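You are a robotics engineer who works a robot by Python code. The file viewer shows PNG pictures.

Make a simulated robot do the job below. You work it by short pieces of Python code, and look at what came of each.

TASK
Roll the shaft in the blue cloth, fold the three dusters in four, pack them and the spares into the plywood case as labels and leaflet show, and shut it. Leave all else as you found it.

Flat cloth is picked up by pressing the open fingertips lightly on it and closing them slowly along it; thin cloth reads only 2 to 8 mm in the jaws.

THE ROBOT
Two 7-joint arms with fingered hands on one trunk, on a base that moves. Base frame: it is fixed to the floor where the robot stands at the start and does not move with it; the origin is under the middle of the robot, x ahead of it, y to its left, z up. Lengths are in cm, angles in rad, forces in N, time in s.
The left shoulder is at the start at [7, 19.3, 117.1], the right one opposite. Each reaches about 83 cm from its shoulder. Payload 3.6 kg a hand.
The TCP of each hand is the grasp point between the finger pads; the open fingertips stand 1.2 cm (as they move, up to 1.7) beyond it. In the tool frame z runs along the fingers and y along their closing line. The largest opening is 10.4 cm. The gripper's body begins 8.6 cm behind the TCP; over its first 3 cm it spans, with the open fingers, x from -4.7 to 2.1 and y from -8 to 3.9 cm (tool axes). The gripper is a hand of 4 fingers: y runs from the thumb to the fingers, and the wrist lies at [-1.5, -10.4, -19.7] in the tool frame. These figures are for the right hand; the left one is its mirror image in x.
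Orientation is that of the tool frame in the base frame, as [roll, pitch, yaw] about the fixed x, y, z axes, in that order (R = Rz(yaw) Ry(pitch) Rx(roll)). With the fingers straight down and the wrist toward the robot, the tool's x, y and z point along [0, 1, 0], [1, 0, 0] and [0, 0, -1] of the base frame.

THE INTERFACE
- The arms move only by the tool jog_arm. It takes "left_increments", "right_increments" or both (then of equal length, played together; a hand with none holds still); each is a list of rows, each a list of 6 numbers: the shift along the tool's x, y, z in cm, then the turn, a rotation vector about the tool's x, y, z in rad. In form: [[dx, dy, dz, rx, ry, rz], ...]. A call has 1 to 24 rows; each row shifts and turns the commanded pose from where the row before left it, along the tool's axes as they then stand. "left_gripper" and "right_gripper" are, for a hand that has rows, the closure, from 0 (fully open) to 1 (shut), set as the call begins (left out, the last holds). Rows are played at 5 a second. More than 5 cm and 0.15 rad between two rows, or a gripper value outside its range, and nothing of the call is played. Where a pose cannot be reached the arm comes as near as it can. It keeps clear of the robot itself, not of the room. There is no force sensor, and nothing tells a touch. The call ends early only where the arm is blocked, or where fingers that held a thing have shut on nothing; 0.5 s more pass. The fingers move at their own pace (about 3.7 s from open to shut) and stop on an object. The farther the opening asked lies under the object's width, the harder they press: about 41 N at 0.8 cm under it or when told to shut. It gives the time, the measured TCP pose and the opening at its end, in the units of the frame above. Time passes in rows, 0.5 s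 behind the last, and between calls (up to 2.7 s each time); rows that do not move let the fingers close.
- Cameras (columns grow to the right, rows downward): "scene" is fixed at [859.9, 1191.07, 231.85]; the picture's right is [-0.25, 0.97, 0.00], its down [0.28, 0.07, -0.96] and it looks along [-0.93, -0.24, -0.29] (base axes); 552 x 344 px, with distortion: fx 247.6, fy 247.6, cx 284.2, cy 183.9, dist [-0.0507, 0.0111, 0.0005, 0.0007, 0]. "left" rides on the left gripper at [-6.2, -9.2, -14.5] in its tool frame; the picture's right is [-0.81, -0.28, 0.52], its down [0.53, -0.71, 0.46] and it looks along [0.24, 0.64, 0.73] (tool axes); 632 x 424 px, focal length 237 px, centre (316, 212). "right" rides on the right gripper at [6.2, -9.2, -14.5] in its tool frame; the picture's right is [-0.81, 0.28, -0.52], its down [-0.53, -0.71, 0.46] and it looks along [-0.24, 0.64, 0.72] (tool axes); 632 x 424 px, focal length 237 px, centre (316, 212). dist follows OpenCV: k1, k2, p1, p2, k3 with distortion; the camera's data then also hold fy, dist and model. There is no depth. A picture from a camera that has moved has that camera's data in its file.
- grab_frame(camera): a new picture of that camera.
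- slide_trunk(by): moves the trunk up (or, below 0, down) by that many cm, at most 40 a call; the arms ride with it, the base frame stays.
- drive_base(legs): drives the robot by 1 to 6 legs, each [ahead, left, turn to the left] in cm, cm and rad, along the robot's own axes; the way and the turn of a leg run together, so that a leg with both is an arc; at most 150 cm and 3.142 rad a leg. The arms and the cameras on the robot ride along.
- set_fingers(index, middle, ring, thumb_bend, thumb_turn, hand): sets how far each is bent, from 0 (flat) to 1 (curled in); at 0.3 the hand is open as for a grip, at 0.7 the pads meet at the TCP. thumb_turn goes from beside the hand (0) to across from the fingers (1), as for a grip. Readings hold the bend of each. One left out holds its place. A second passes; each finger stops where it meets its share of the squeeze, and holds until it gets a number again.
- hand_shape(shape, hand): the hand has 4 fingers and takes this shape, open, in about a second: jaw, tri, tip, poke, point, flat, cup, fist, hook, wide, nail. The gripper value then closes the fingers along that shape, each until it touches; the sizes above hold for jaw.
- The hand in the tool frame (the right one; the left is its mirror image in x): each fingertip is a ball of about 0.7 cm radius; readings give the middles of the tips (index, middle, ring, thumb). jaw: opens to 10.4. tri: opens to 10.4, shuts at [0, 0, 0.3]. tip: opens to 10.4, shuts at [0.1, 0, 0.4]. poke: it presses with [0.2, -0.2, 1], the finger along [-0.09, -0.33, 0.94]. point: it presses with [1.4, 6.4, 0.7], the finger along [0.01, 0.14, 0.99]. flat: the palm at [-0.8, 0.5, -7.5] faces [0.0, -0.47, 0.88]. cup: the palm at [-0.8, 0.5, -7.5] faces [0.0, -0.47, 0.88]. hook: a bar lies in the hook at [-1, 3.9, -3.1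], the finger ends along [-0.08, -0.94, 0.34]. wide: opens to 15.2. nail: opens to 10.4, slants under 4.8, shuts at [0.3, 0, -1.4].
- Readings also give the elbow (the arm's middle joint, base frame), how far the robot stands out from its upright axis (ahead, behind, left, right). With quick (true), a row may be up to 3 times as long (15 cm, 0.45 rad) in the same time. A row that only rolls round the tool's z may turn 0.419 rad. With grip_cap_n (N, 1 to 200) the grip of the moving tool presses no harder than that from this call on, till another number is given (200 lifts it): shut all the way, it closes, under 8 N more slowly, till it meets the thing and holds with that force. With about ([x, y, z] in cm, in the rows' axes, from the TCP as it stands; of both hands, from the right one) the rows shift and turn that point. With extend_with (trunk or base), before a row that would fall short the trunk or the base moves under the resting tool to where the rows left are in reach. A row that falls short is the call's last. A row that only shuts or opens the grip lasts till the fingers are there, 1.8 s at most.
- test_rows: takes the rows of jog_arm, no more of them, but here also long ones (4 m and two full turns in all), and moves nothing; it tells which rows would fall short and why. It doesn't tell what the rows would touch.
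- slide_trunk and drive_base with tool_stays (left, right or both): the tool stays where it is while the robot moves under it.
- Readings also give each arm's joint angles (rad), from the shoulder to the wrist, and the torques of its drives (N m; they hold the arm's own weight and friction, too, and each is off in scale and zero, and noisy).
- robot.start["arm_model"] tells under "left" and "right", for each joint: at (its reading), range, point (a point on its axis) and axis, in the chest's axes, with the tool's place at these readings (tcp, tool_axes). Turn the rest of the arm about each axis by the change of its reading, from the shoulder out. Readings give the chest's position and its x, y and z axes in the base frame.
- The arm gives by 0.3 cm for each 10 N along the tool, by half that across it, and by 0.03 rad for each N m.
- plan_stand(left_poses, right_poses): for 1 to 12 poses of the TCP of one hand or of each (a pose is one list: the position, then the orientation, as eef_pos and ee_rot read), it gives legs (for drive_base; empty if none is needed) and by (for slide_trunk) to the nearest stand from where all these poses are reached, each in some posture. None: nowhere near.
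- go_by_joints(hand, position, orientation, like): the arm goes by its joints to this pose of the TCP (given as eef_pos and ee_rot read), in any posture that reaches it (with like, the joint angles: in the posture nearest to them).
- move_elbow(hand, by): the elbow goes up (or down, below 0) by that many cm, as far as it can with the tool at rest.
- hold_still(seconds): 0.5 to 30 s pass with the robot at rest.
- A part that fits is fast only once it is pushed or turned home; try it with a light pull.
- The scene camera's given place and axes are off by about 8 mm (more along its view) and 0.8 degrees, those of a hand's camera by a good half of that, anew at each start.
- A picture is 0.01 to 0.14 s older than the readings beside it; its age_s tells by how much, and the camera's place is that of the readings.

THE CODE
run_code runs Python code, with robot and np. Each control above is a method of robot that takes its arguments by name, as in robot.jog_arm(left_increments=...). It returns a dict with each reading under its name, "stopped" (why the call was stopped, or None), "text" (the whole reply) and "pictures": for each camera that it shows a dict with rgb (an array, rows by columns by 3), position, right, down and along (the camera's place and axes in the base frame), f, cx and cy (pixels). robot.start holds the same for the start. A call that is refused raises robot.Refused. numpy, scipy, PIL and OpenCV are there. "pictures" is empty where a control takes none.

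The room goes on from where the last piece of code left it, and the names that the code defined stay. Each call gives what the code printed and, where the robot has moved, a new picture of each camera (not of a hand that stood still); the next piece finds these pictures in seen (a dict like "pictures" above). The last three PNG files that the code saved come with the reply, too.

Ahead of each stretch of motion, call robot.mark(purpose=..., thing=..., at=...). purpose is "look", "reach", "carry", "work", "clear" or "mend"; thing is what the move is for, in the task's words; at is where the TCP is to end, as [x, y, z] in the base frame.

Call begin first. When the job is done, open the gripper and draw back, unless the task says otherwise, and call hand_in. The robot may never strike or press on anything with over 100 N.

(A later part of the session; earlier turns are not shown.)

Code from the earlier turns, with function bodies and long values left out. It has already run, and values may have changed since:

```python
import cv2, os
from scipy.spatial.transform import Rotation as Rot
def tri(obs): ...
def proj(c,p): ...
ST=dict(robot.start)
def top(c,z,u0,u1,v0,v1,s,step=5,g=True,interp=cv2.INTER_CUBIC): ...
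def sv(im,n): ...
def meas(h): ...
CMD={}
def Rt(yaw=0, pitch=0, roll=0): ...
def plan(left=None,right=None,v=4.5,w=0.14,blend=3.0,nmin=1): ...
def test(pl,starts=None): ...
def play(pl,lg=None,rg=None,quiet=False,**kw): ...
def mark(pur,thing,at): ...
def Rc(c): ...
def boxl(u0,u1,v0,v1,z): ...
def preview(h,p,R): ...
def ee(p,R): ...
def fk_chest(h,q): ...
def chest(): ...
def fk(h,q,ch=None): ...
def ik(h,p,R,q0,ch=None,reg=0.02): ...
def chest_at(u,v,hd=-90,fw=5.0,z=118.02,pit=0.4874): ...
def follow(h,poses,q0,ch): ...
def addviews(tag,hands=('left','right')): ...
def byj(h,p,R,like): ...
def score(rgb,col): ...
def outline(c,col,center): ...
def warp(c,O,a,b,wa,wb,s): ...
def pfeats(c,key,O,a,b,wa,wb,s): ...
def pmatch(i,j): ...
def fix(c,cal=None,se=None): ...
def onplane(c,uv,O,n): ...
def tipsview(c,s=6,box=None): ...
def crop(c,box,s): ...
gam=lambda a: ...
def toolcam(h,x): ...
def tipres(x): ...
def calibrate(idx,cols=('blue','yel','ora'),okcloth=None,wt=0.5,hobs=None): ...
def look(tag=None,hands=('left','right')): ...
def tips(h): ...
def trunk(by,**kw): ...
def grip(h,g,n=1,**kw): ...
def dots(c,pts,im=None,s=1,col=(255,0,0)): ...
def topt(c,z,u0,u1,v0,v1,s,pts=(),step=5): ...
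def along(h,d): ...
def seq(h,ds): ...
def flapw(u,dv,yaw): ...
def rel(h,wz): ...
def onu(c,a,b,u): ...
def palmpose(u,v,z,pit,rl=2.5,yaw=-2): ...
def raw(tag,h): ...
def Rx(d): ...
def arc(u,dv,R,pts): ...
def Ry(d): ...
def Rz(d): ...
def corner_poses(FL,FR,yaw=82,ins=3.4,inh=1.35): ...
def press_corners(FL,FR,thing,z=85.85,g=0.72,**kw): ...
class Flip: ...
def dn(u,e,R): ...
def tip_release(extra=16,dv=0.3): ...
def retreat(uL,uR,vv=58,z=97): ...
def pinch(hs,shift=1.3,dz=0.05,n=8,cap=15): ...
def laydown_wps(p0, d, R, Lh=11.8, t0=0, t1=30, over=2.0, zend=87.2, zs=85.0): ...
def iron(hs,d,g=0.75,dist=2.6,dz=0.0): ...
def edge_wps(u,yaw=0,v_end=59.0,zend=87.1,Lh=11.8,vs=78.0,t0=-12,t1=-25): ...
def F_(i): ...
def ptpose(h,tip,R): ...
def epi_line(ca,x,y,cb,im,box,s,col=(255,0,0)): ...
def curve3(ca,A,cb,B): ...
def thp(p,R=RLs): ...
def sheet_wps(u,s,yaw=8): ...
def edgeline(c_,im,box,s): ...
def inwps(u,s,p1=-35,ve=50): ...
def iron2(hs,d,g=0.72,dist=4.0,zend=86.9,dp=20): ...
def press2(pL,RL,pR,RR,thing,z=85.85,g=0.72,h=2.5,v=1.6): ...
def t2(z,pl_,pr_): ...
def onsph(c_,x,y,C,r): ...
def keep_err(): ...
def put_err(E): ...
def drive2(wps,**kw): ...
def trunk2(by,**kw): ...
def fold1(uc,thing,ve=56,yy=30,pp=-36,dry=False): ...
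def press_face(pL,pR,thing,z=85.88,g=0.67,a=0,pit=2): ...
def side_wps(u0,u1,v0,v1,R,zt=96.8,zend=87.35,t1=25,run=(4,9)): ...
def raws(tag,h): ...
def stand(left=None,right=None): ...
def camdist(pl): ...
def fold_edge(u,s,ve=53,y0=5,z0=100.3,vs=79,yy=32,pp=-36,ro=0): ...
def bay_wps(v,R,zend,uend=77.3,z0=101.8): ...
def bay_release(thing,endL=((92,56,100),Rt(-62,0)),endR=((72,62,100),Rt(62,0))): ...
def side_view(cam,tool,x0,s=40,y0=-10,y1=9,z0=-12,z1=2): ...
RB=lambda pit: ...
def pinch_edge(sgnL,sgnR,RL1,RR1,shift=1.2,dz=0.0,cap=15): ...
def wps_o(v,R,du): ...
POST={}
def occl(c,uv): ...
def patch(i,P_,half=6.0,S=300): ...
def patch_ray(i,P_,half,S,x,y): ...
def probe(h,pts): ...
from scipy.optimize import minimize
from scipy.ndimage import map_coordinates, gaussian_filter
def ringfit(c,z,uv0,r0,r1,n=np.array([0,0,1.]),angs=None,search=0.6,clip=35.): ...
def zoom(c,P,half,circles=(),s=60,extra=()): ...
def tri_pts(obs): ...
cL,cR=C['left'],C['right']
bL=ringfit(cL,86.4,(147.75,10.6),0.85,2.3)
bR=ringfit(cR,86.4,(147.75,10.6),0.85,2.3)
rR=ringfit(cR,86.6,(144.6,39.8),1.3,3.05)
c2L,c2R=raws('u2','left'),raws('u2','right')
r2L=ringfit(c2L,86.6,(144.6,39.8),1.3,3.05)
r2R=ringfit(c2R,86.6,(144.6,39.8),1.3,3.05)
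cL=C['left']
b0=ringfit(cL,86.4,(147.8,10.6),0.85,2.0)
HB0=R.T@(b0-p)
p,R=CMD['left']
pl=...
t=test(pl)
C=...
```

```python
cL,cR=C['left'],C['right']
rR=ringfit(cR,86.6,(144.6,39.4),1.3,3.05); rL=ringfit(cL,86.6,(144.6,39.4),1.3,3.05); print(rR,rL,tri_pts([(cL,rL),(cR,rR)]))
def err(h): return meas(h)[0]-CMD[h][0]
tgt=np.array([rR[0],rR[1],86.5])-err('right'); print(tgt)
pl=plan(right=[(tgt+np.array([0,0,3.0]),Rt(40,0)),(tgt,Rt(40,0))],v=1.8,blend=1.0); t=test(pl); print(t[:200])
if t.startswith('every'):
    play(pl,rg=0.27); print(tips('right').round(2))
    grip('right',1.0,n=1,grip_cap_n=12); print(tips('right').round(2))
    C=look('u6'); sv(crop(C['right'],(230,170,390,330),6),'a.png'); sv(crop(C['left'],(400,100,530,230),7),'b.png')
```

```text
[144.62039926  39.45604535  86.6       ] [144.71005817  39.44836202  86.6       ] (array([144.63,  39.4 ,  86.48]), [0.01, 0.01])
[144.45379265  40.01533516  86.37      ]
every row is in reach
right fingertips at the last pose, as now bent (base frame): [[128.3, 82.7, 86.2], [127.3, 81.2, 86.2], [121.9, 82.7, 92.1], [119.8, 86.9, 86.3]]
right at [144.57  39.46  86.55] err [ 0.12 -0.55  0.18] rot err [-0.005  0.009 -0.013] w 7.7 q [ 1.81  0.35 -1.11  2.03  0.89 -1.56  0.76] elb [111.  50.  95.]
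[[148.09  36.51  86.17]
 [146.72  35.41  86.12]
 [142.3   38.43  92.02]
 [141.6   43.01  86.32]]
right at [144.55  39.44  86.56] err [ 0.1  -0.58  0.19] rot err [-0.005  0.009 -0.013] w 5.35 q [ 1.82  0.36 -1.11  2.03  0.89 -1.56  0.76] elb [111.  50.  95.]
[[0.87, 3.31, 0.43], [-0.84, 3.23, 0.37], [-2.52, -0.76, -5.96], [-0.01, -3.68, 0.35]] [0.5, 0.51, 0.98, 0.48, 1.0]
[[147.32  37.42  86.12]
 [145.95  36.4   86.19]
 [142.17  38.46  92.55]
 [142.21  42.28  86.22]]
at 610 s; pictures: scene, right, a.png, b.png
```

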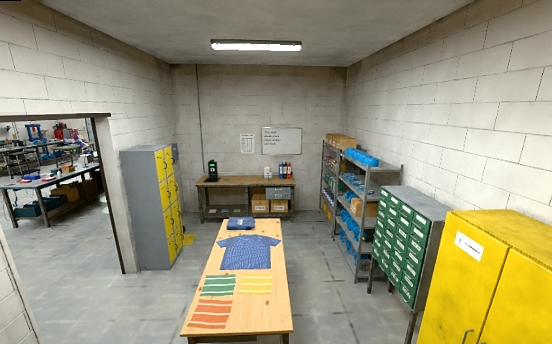

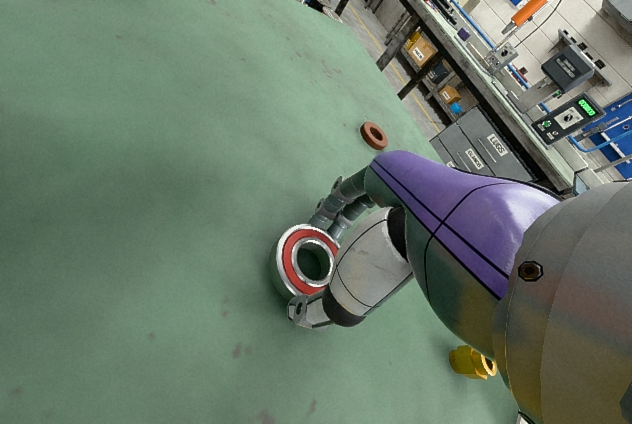

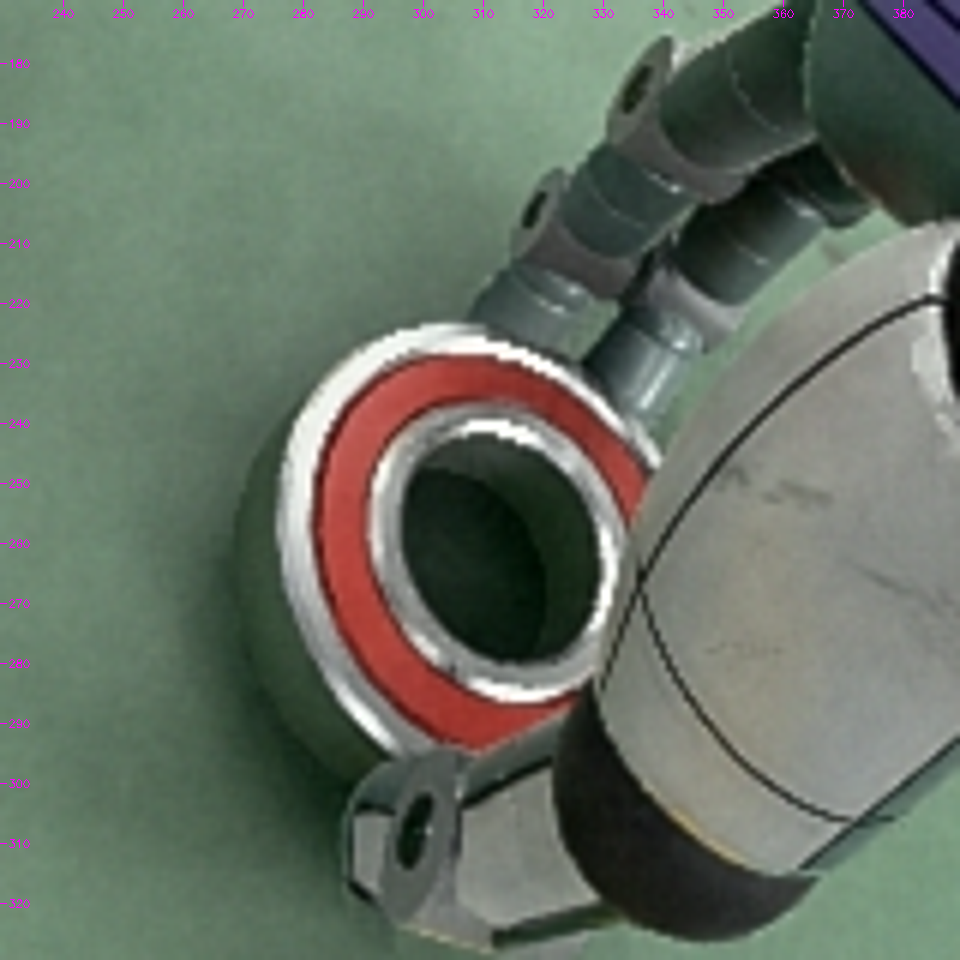

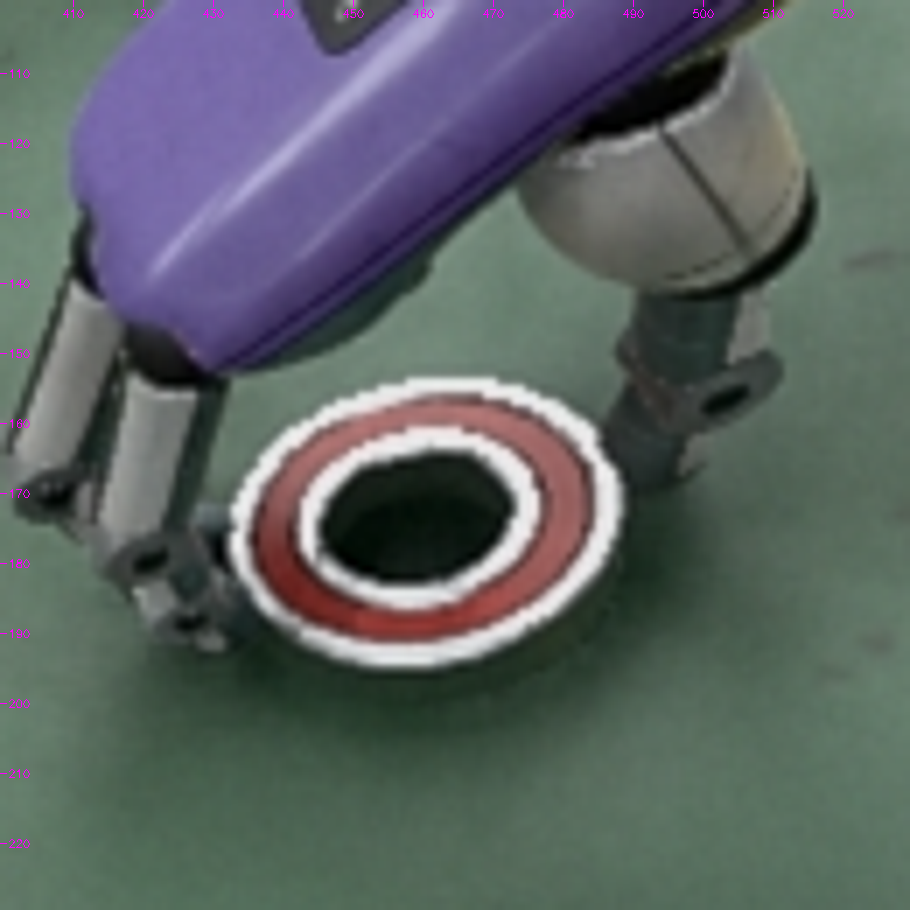

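```python
cR=C['right']; r0=ringfit(cR,86.6,(144.6,39.5),1.3,2.7); p,R=meas('right'); HR0=R.T@(r0-p); print(r0,HR0)
mark('carry','red bearing',(64.3,55.4,90.3))
p,R=CMD['right']
pl=plan(right=[(p+np.array([0,0,4]),R),((137,40,100),Rt(44,0))],v=2.6,blend=2); t=test(pl); print(t[:100])
play(pl); print(ST['right_fingertips'])
drive2([(126,103.5,-90)])
trunk2(20,tool_stays='both')
print(ST['left_fingertips'],ST['right_fingertips'])
C=look('u7'); sv(C['left']['rgb'],'a.png'); sv(C['right']['rgb'],'b.png')
```

```text
[144.66222184  39.57183436  86.6       ] [ 0.1687328  -0.0370618  -0.04163041]
every row is in reach
right fingertips at the last pose, as now bent (base frame): [[120.2, 81.4, 99
right at [137.16  39.6  100.28] err [ 0.16 -0.4   0.28] rot err [-0.007  0.005 -0.016] w 5.31 q [ 2.04  0.48 -0.84  2.01  1.29 -1.73  0.6 ] elb [107.  50. 102.]
[[0.87, 3.31, 0.43], [-0.84, 3.23, 0.37], [-2.53, -0.43, -6.56], [-0.01, -3.68, 0.35]]
base [125.5 103.7 -89.7]
left at [150.59  54.02 101.18] err [ 0.02 -0.05  0.16] rot err [ 0.004 -0.     0.011] w 3.84 q [ 2.17  1.19 -0.98  1.95  1.64 -1.47  0.23] elb [173.  81. 106.]
right at [124.76  55.62 100.26] err [ 0.16 -0.4   0.28] rot err [-0.007  0.005 -0.016] w 5.31 q [ 2.04  0.48 -0.84  2.01  1.29 -1.73  0.6 ] elb [ 94.  66. 102.]
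trunk [-47.3, 6.3] [125.7 100.9 125.4]
left at [150.56  54.03 101.04] err [ 0.02 -0.05  0.16] rot err [ 0.004 -0.     0.011] w 3.89 q [ 1.61  1.22 -1.32  1.92  1.35 -0.93  0.18] elb [173.  86. 121.]
right at [124.75  55.63 100.14] err [ 0.16 -0.4   0.28] rot err [-0.007  0.005 -0.016] w 5.29 q [ 1.42  0.6  -1.12  1.96  0.94 -1.28  0.48] elb [ 91.  74. 113.]
[[-0.95, 2.73, 0.4], [0.86, 2.6, 0.34], [2.49, -0.44, -6.54], [0.04, -2.8, 0.17]] [[0.87, 3.31, 0.43], [-0.84, 3.23, 0.37], [-2.53, -0.43, -6.56], [-0.01, -3.68, 0.35]]
at 618 s; pictures: scene, right, left, a.png, b.png
```

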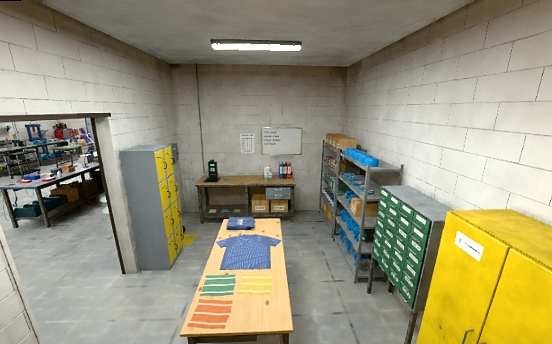

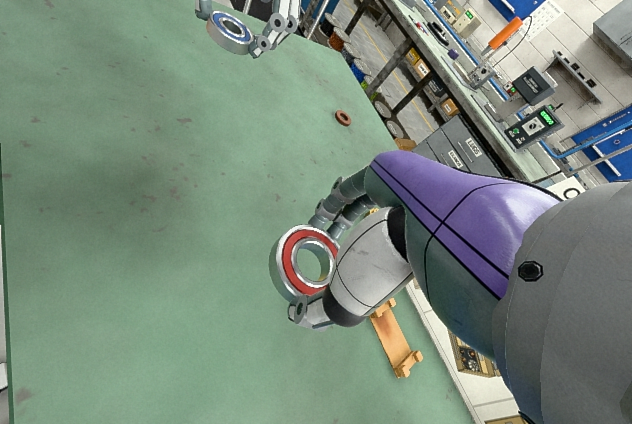

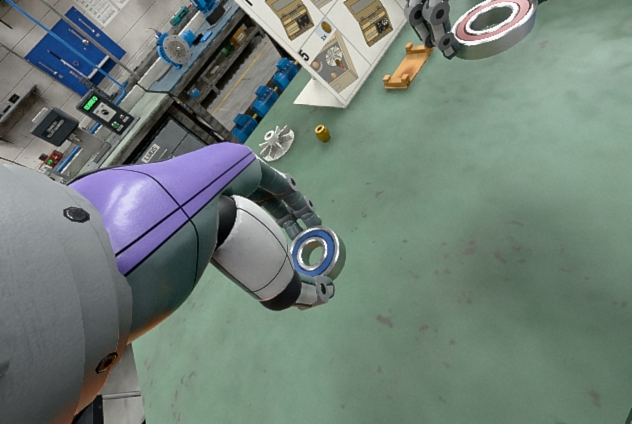

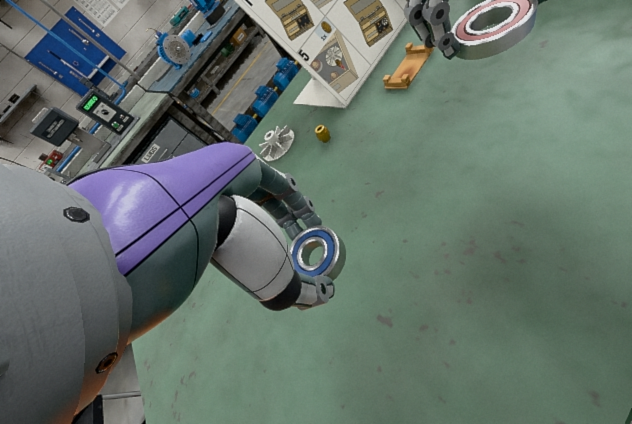

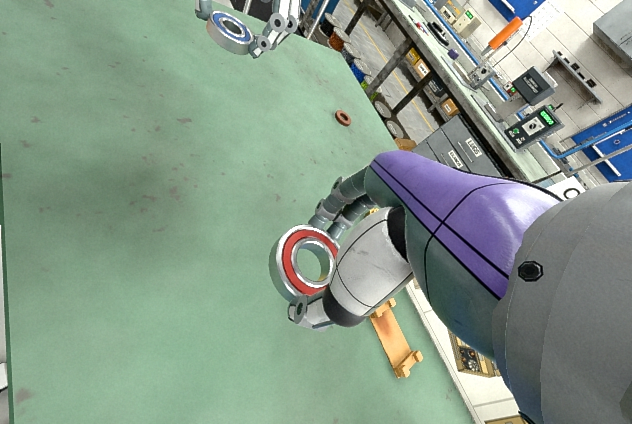

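```python
drive2([(66,103.5,-90)])
C=look('u8'); sv(C['left']['rgb'],'a.png'); sv(C['right']['rgb'],'b.png')
cL,cR=C['left'],C['right']
PR={'RL':1.37,'FL':0.9,'FM':1.15,'RR':0.65,'FR':0.5}
def posts(cs,keys,z=90.78):
    ims=[];out={}
    for k in keys:
        fs=[]
        for c in cs:
            f=ringfit(c,z,POST[k][:2],max(0.1,PR[k]-0.55),PR[k]+0.02,search=0.5,clip=20.); fs.append((c,f))
        out[k]=[f for c,f in fs]
        print(k,[f.round(2).tolist() for c,f in fs],tri_pts(fs) if len(fs)>1 else '')
        ims.append(np.vstack([zoom(c,f,2.2,(PR[k]-0.17,PR[k]),55) for c,f in fs]))
    return out,np.hstack(ims)
o,im=posts((cL,cR),['RL','FL','FM','RR']); sv(im,'c.png')
```

```text
base [ 66.6 103.2 -90.2]
left at [ 90.87  53.76 101.16] err [ 0.02 -0.05  0.16] rot err [ 0.004 -0.     0.011] w 3.89 q [ 1.61  1.22 -1.32  1.92  1.35 -0.93  0.18] elb [114.  86. 121.]
right at [ 65.05  55.58 100.27] err [ 0.15 -0.4   0.28] rot err [-0.007  0.005 -0.016] w 5.29 q [ 1.42  0.6  -1.12  1.96  0.94 -1.28  0.48] elb [ 32.  75. 113.]
RL [[64.37, 55.34, 90.78], [64.13, 55.45, 90.78]] (array([64.13, 55.29, 90.54]), [0.05, 0.05])
FL [[65.16, 65.26, 90.78], [65.07, 65.18, 90.78]] (array([65.08, 65.22, 90.7 ]), [0.04, 0.04])
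FM [[56.79, 65.47, 90.78], [58.48, 65.47, 90.78]] (array([58.81, 65.48, 92.27]), [0.04, 0.04])
RR [[54.18, 56.59, 90.78], [54.1, 56.56, 90.78]] (array([54.08, 56.55, 90.72]), [0.02, 0.02])
at 624 s; pictures: scene, right, left, a.png, b.png, c.png
```

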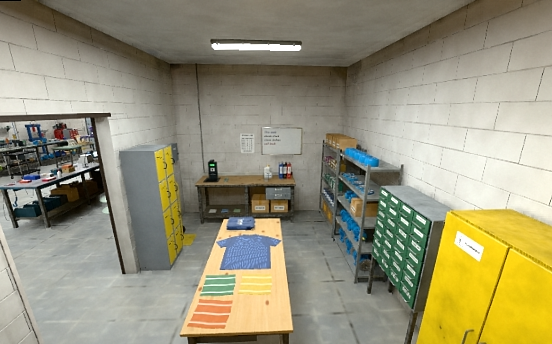

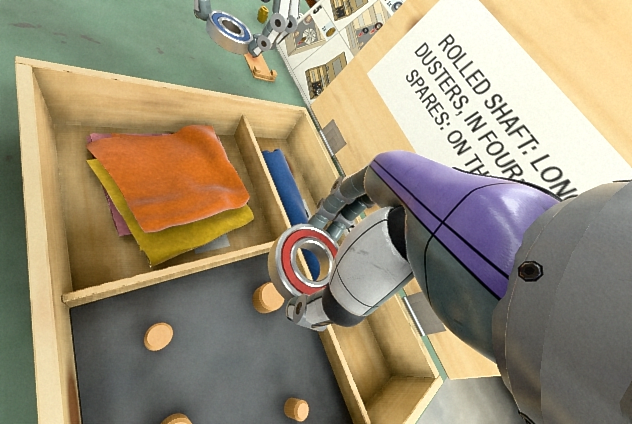

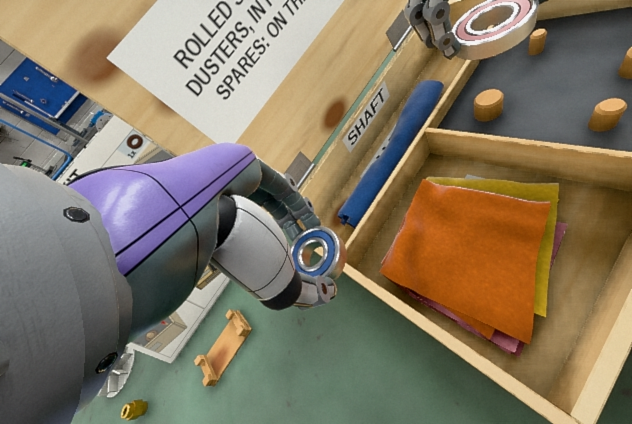

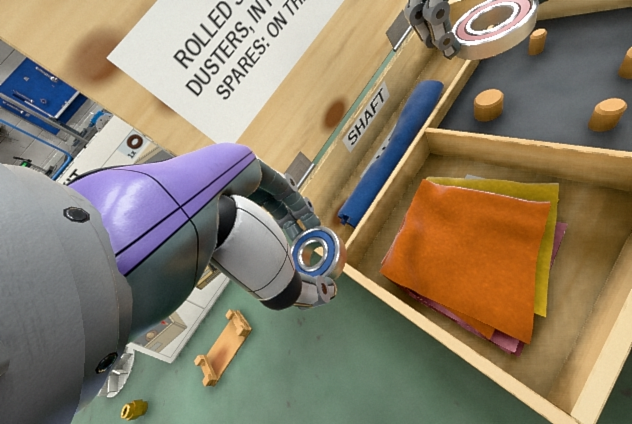

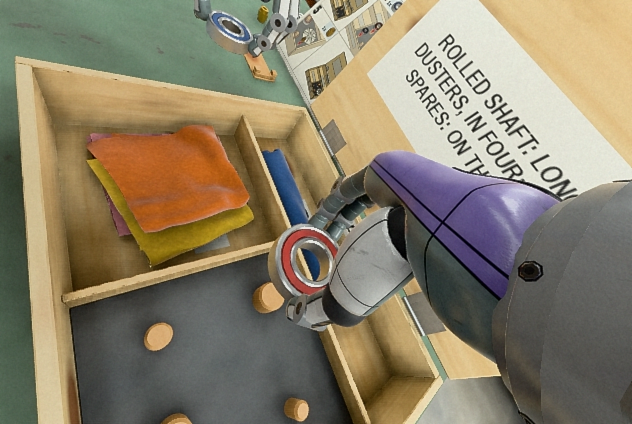

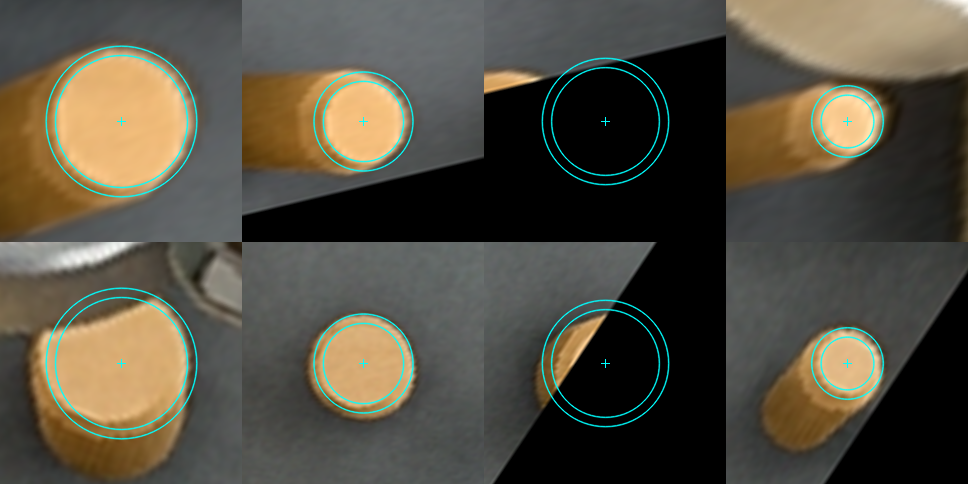

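```python
def inhand(c,h,H0,r0,r1):
    p,R=c['tool']; q=p+R@H0; n=-R[:,2]
    f=ringfit(c,q[2],q[:2],r0,r1,n=n,search=0.3); return R.T@(f-p),f
HR,f=inhand(cR,'right',HR0,1.3,2.7); print(HR,HR0,f)
HB,f=inhand(cL,'left',HB0,0.85,2.0); print(HB,HB0,f)
POST['RL']=np.array([64.29,55.32,90.74]); POST['FL']=np.array([65.08,65.22,90.74])
def rerr(h): return Rot.from_matrix(meas(h)[1]@CMD[h][1].T)
def aim(h,P,H,Rw):
    # command that puts the held point H at P with the measured orientation Rw
    Rc=rerr(h).inv().as_matrix()@Rw
    return np.array(P)-Rw@H-err(h),Rc
Rg=raws('u6','right')['tool'][1]; RwR=Rz(7)@Rg   # as level as at the grasp
pl=plan(right=[aim('right',(64.29,55.32,96),HR,RwR),aim('right',(64.29,55.32,92.9),HR,RwR)],v=2.0,blend=1.5); t=test(pl); print(t[:200])
if t.startswith('every'):
    play(pl)
    C=look('u9'); cL,cR=C['left'],C['right']
    sv(crop(cR,(230,190,380,340),6),'a.png'); sv(crop(cL,(430,30,560,140),8),'b.png')
    H,f=inhand(cR,'right',HR,1.3,2.7); fl=ringfit(cL,f[2],f[:2],1.3,3.0); print(H,f,fl,tri_pts([(cL,fl),(cR,f)]))
```

```text
[ 0.23054088 -0.07656796 -0.04224962] [ 0.1687328  -0.0370618  -0.04163041] [ 65.16680208  55.79310112 100.31005107]
[-0.19778423 -0.14944379 -0.06892967] [-0.13861811 -0.13476755 -0.06910073] [ 90.78512136  53.9941448  101.22986156]
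every row is in reach
right fingertips at the last pose, as now bent (base frame): [[46.1, 72.4, 92.5], [45.3, 70.9, 92.5], [41.3, 70.9, 99.5], [39.3, 74.5, 92.6]]
right at [64.1  55.06 92.88] err [ 0.07 -0.44  0.3 ] rot err [-0.007  0.005 -0.015] w 5.29 q [ 1.3   0.61 -1.17  1.86  0.89 -1.1   0.33] elb [ 31.  77. 110.]
[ 0.18910784 -0.09990517 -0.04183954] [64.15708376 55.26740158 92.92029496] [64.2787901  55.18244914 92.92029496] (array([64.17, 55.16, 92.81]), [0.02, 0.02])
at 625 s; pictures: scene, right, a.png, b.png
```

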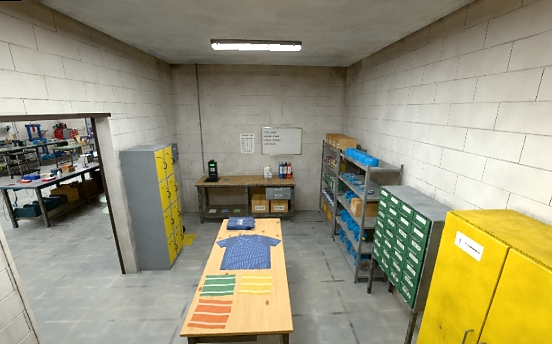

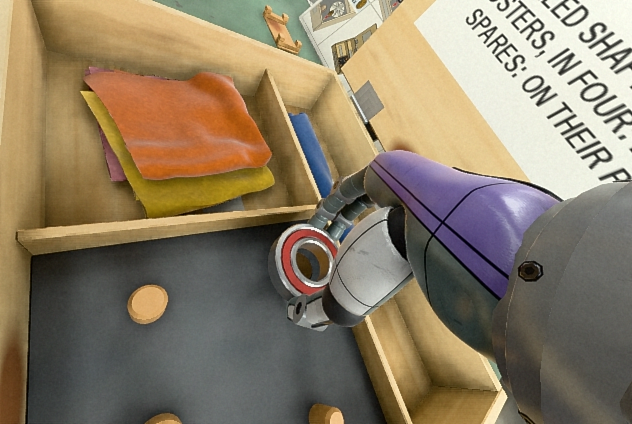

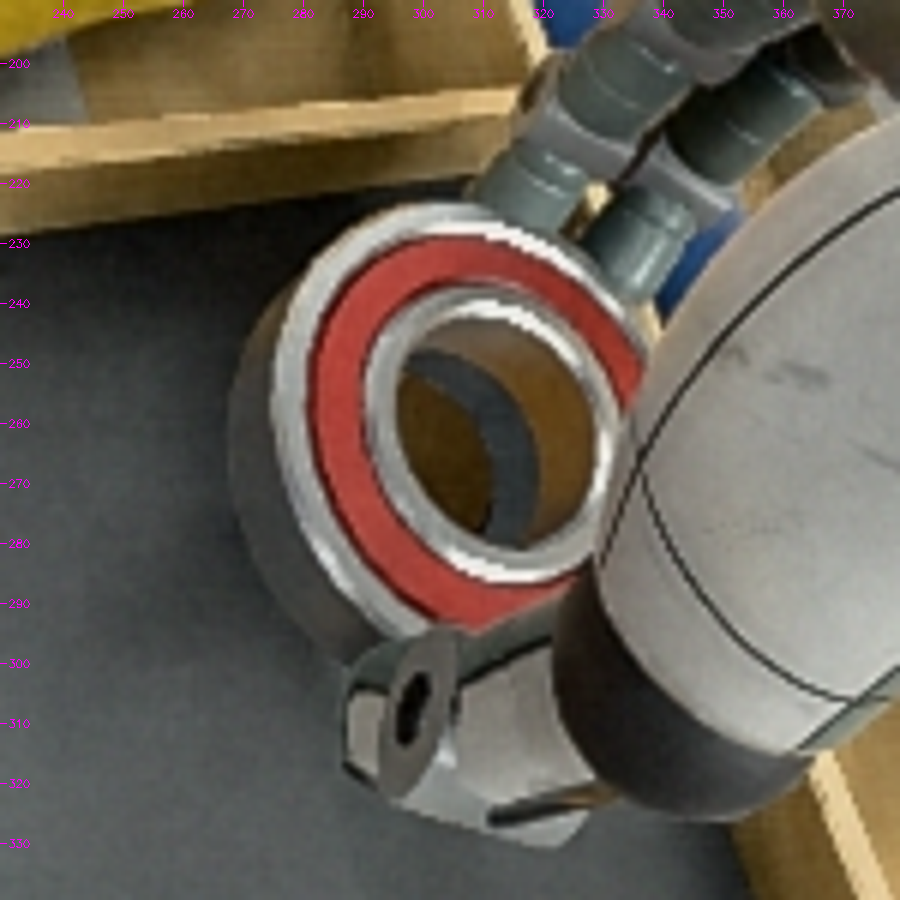

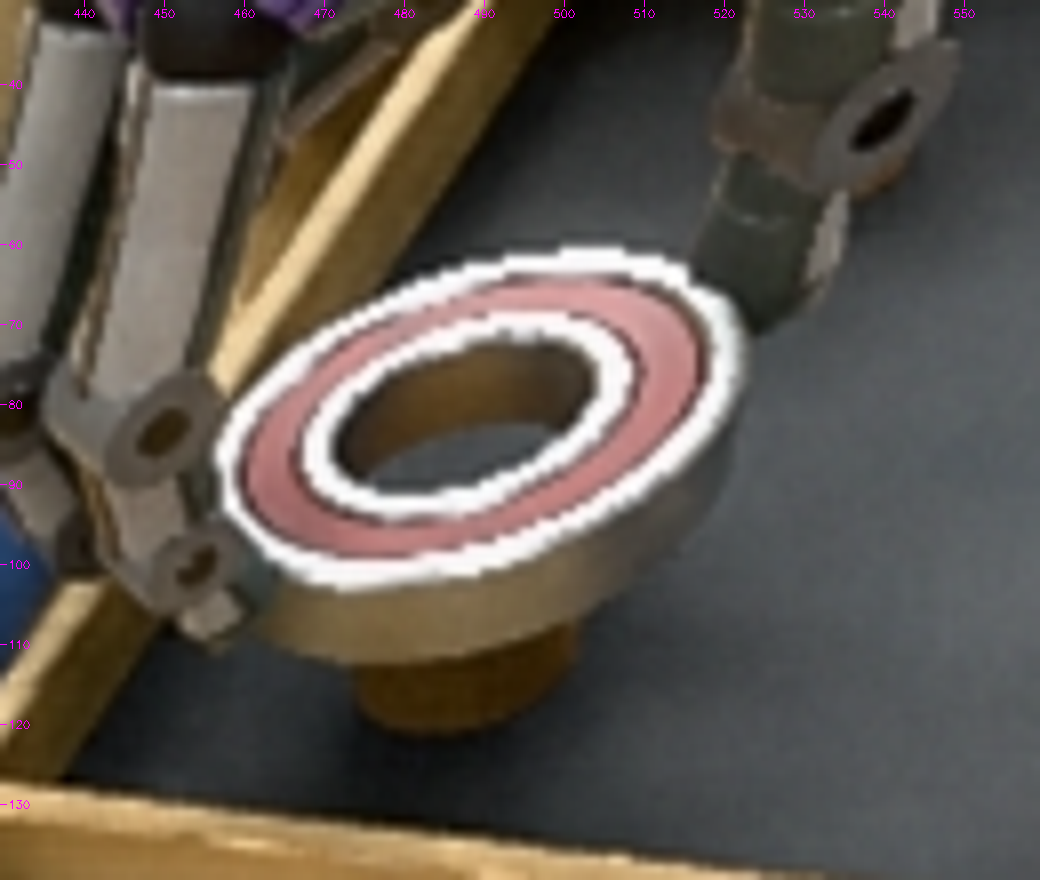

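```python
p,R=CMD['right']; p=p+np.array([0.14,0.12,0])
play({'right':[(p+np.array([0,0,-d]),R) for d in (0.1,0.35,0.65,1.0,1.4,1.85,2.25,2.5)]}); print(ST['right_fingertips'])
C=look('u10'); cL,cR=C['left'],C['right']
sv(crop(cR,(230,190,380,340),6),'a.png'); sv(crop(cL,(430,40,560,150),8),'b.png')
H,f=inhand(cR,'right',HR,1.6,2.7); fl=ringfit(cL,f[2],f[:2],1.6,3.0); print(H,f,fl,tri_pts([(cL,fl),(cR,f)]))
```

```text
right at [64.19 55.16 90.34] err [ 0.02 -0.46  0.26] rot err [-0.007  0.005 -0.017] w 5.29 q [ 1.25  0.61 -1.19  1.83  0.85 -1.05  0.32] elb [ 32.  77. 109.]
[[0.87, 3.31, 0.43], [-0.76, 3.2, 0.41], [-2.53, -0.43, -6.56], [0.11, -3.7, 0.32]]
[ 0.18429534 -0.04915057 -0.04187706] [64.28659822 55.32261043 90.38029496] [64.31117572 55.25490276 90.38029496] (array([64.29, 55.26, 90.34]), [0.02, 0.02])
at 627 s; pictures: scene, right, a.png, b.png
```

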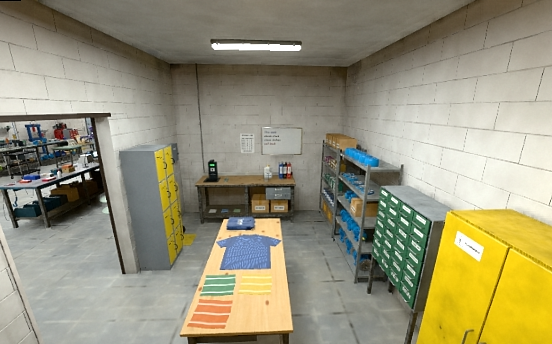

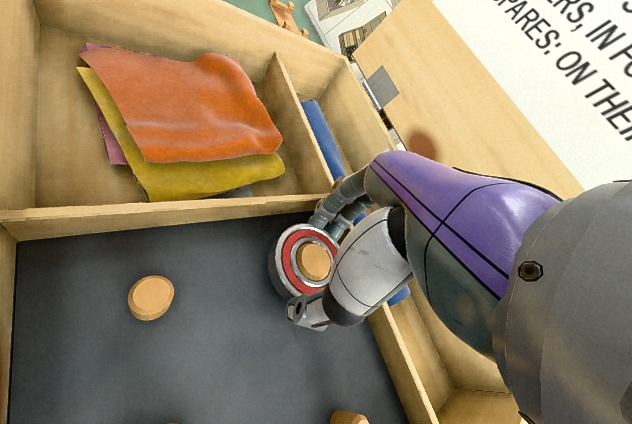

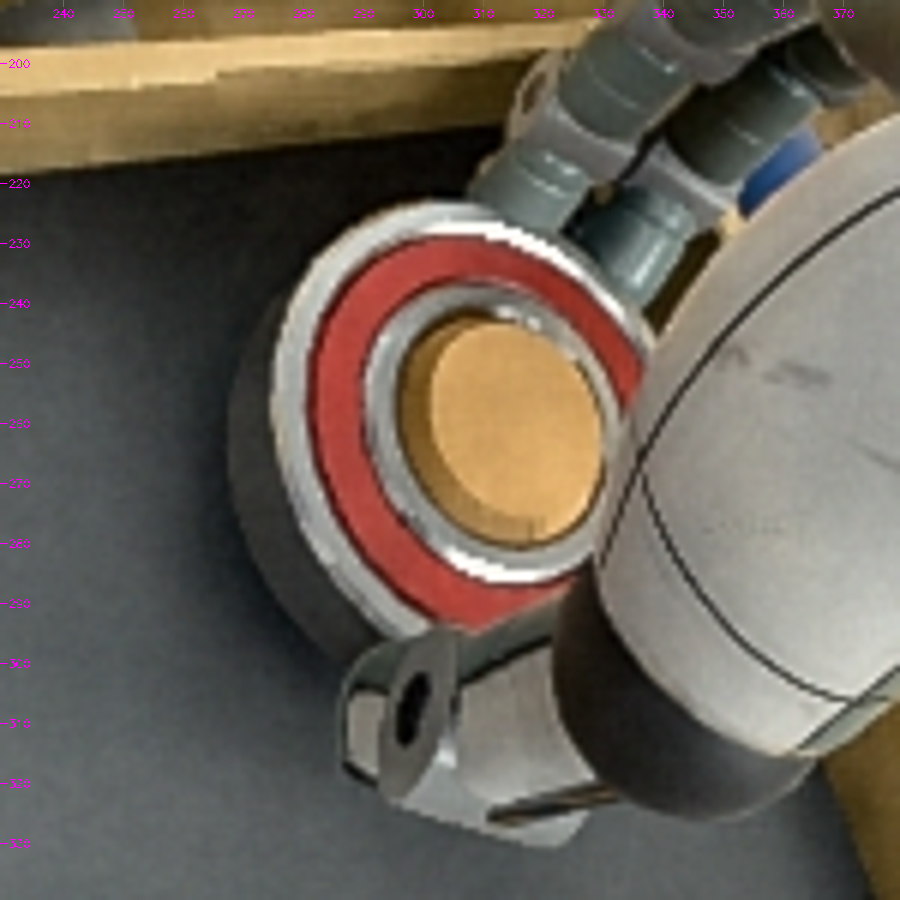

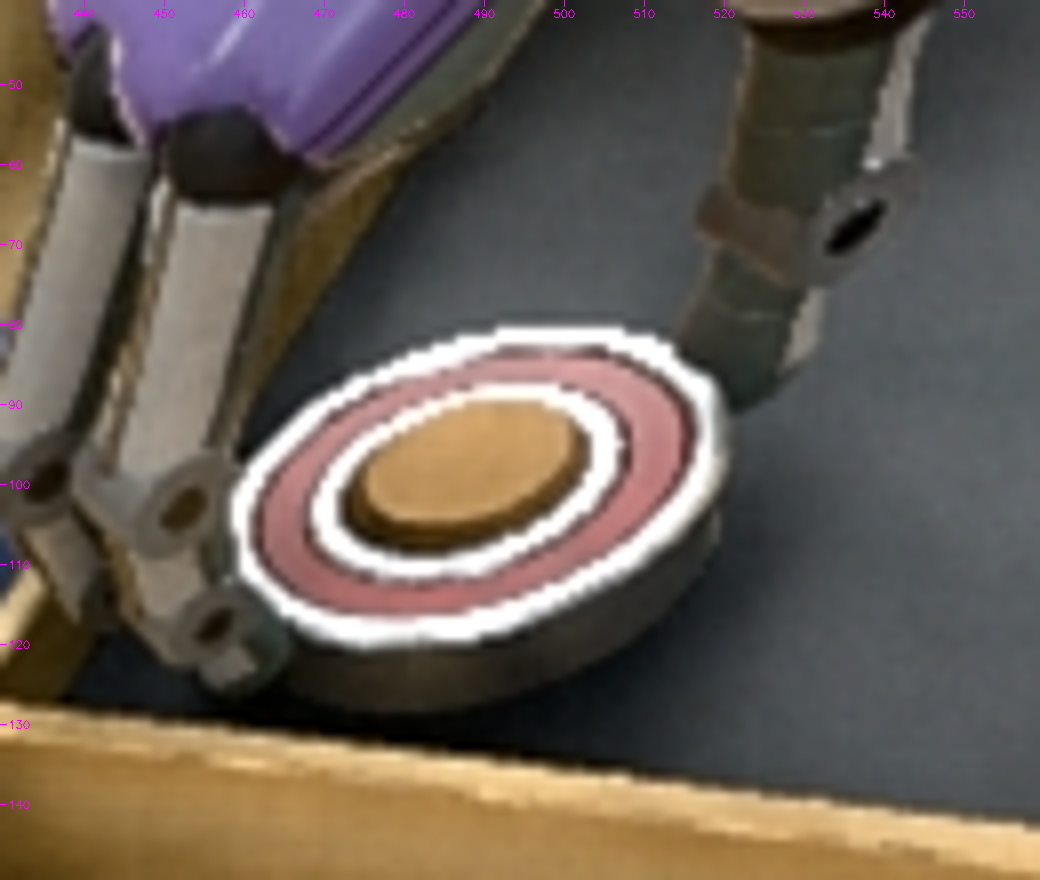

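```python
mark('clear','red bearing',(46,61,101))
p,R=CMD['right']
play({'right':[(p+np.array([0,0,-d]),R) for d in (0.12,0.2,0.2,0.2)]},rg=0.38); print(ST['right_fingertips'])
```

```text
right at [64.21 55.16 90.17] err [ 0.03 -0.46  0.29] rot err [-0.007  0.005 -0.015] w 6.5 q [ 1.25  0.6  -1.19  1.82  0.84 -1.05  0.32] elb [ 32.  77. 109.]
[[0.92, 3.89, 0.42], [-0.77, 3.95, 0.39], [-2.55, -0.6, -6.31], [0.03, -4.07, 0.35]]
at 629 s; pictures: scene, right
```

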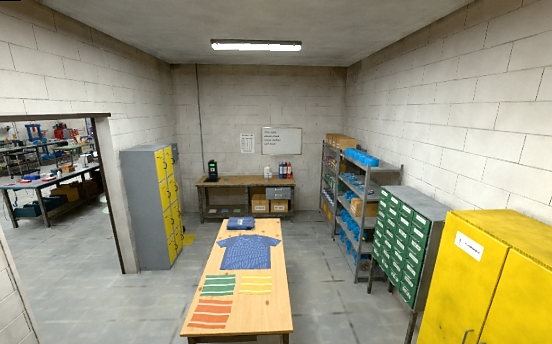

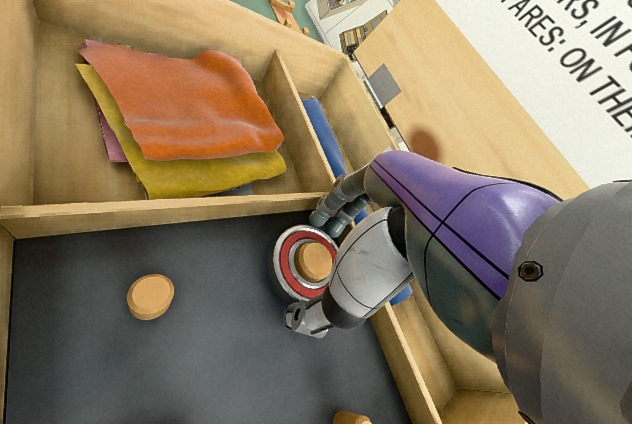

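```python
p,R=CMD['right']
play({'right':[(p+np.array([0,0,d]),R) for d in (0.4,1.4,3.0,5.0)]},quiet=True)
mark('carry','blue bearing',(65.1,65.2,90))
Rg=raws('u4','left')['tool'][1]; RwL=Rz(-25)@Rg
pl=plan(left=[((78,61,100.5),RwL),aim('left',(65.08,65.22,97.5),HB,RwL)],right=[((56,57,99.5),Rt(46,0)),((45,61,100),Rt(45,0))],v=3.2); t=test(pl); print(t[:200],camdist(pl))
if t.startswith('every'):
    play(pl)
    C=look('u11'); cL,cR=C['left'],C['right']
    sv(cL['rgb'],'a.png'); sv(cR['rgb'],'b.png')
    o,im=posts((cL,cR),['FL','FM','RR']); sv(im,'c.png')
    H,f=inhand(cL,'left',HB,0.85,2.0); fr=ringfit(cR,f[2],f[:2],0.85,2.3); print(H,f,fr,tri_pts([(cL,f),(cR,fr)]))
    print(ringfit(cR,90.0,POST['RL'][:2],1.7,3.0))
```

```text
every row is in reach
left fingertips at the last pose, as now bent (base frame): [[38.7, 80.3, 97.1], [40.3, 79.6, 97.1], [42.9, 81.8, 104.1], [41.4, 85.1, 97.2]]
right fingertips at the last pose, a 24.061492769688453
left at [65.01 64.76 97.5 ] err [-0.17 -0.24  0.22] rot err [0.007 0.    0.013] w 3.85 q [ 1.52  0.63 -1.44  2.26  0.75 -1.28  0.95] elb [102.  74. 115.]
right at [ 45.25  60.96 100.38] err [ 0.25 -0.04  0.38] rot err [-0.006  0.004 -0.017] w 6.61 q [ 1.23  1.27 -0.96  2.16  1.34 -0.99  0.06] elb [ 18.  89. 119.]
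FL [[64.97, 65.33, 90.78], [64.75, 65.27, 90.78]] (array([64.95, 65.2 , 90.54]), [0.0, 0.0])
FM [[58.03, 65.81, 90.78], [57.84, 65.76, 90.78]] (array([57.96, 65.71, 90.58]), [0.0, 0.0])
RR [[54.03, 56.71, 90.78], [53.94, 56.63, 90.78]] (array([53.97, 56.59, 90.68]), [0.02, 0.02])
[-0.14772348 -0.08998117 -0.06951254] [64.95065008 64.92734014 97.57075242] [64.85118924 64.70015873 97.57075242] (array([64.95, 64.72, 97.42]), [0.08, 0.08])
[64.20271481 55.35297337 90.        ]
at 632 s; pictures: scene, right, left, a.png, b.png, c.png
```

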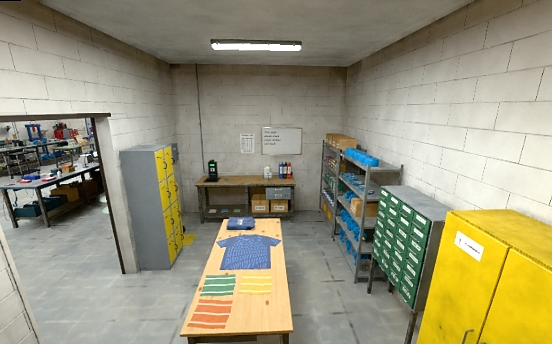

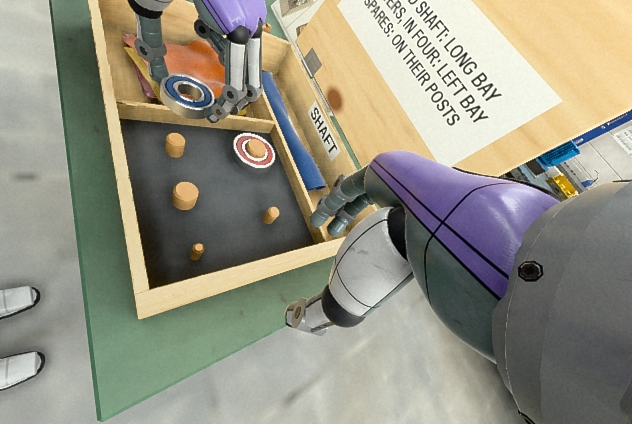

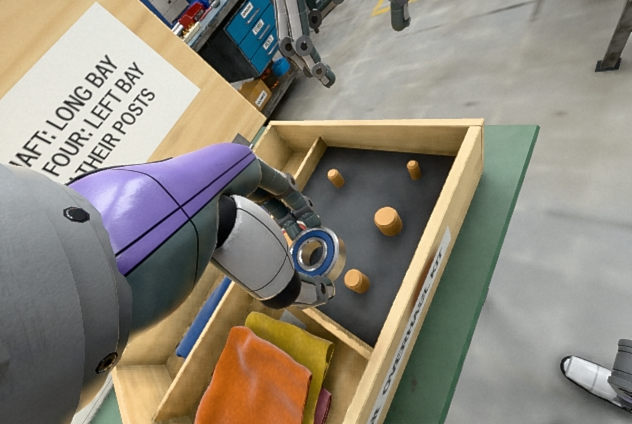

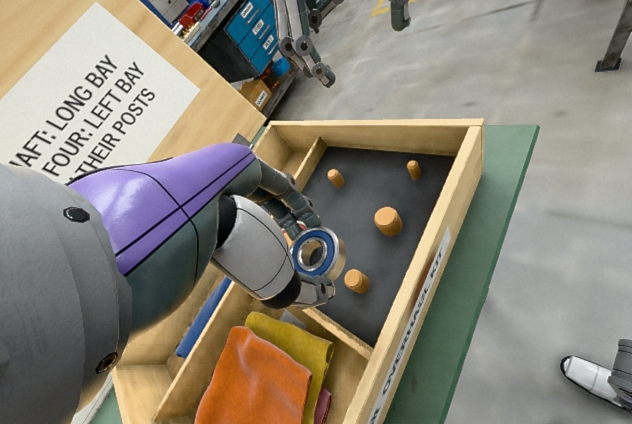

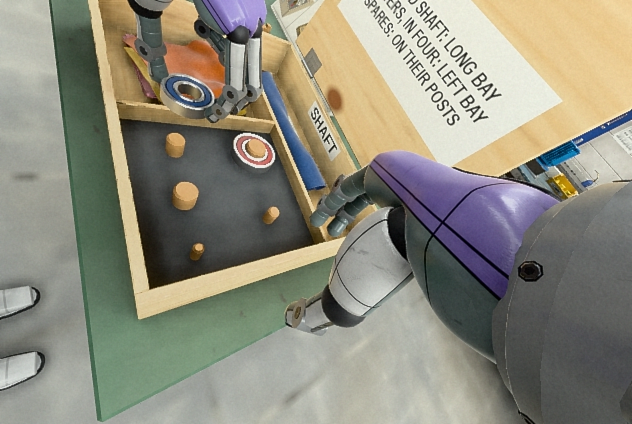

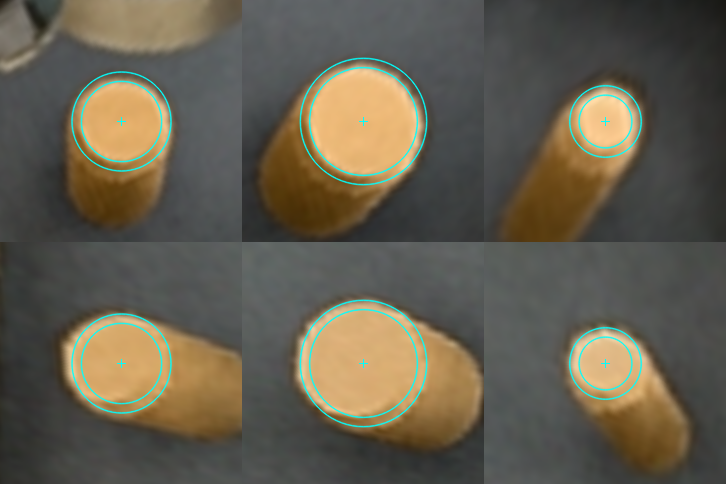

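```python
HB=H; FLr=o['FL'][1]; FLl=o['FL'][0]
pl=plan(left=[aim('left',(64.97,65.3,94.5),HB,RwL),aim('left',(64.97,65.3,92.7),HB,RwL)],v=1.6,blend=1.0); play(pl)
C=look('u12'); cL,cR=C['left'],C['right']
H,f=inhand(cL,'left',HB,0.85,2.0); fr=ringfit(cR,f[2],f[:2],0.85,2.3); print(H,f,fr,tri_pts([(cL,f),(cR,fr)]))
print('post by right',FLr,'by left',FLl)
o2,im=posts((cL,),['FM','RR','FR'])
sv(crop(cL,(250,190,400,340),6),'a.png'); sv(crop(cR,(125,75,235,185),8),'b.png')
```

```text
left at [65.1  65.16 92.64] err [-0.09 -0.22  0.23] rot err [0.002 0.003 0.014] w 3.85 q [ 1.42  0.64 -1.5   2.22  0.6  -1.21  0.94] elb [102.  75. 112.]
[-0.16723731 -0.08011574 -0.0694578 ] [65.02223245 65.32411427 92.70966445] [65.00995281 65.05313019 92.70966445] (array([65.04, 65.11, 92.58]), [0.1, 0.1])
post by right [64.74826944 65.26664059 90.78      ] by left [64.96504253 65.32761799 90.78      ]
FM [[58.01, 65.82, 90.78]] 
RR [[53.98, 56.69, 90.78]] 
FR [[51.78, 65.14, 90.78]]
at 634 s; pictures: scene, left, a.png, b.png
```

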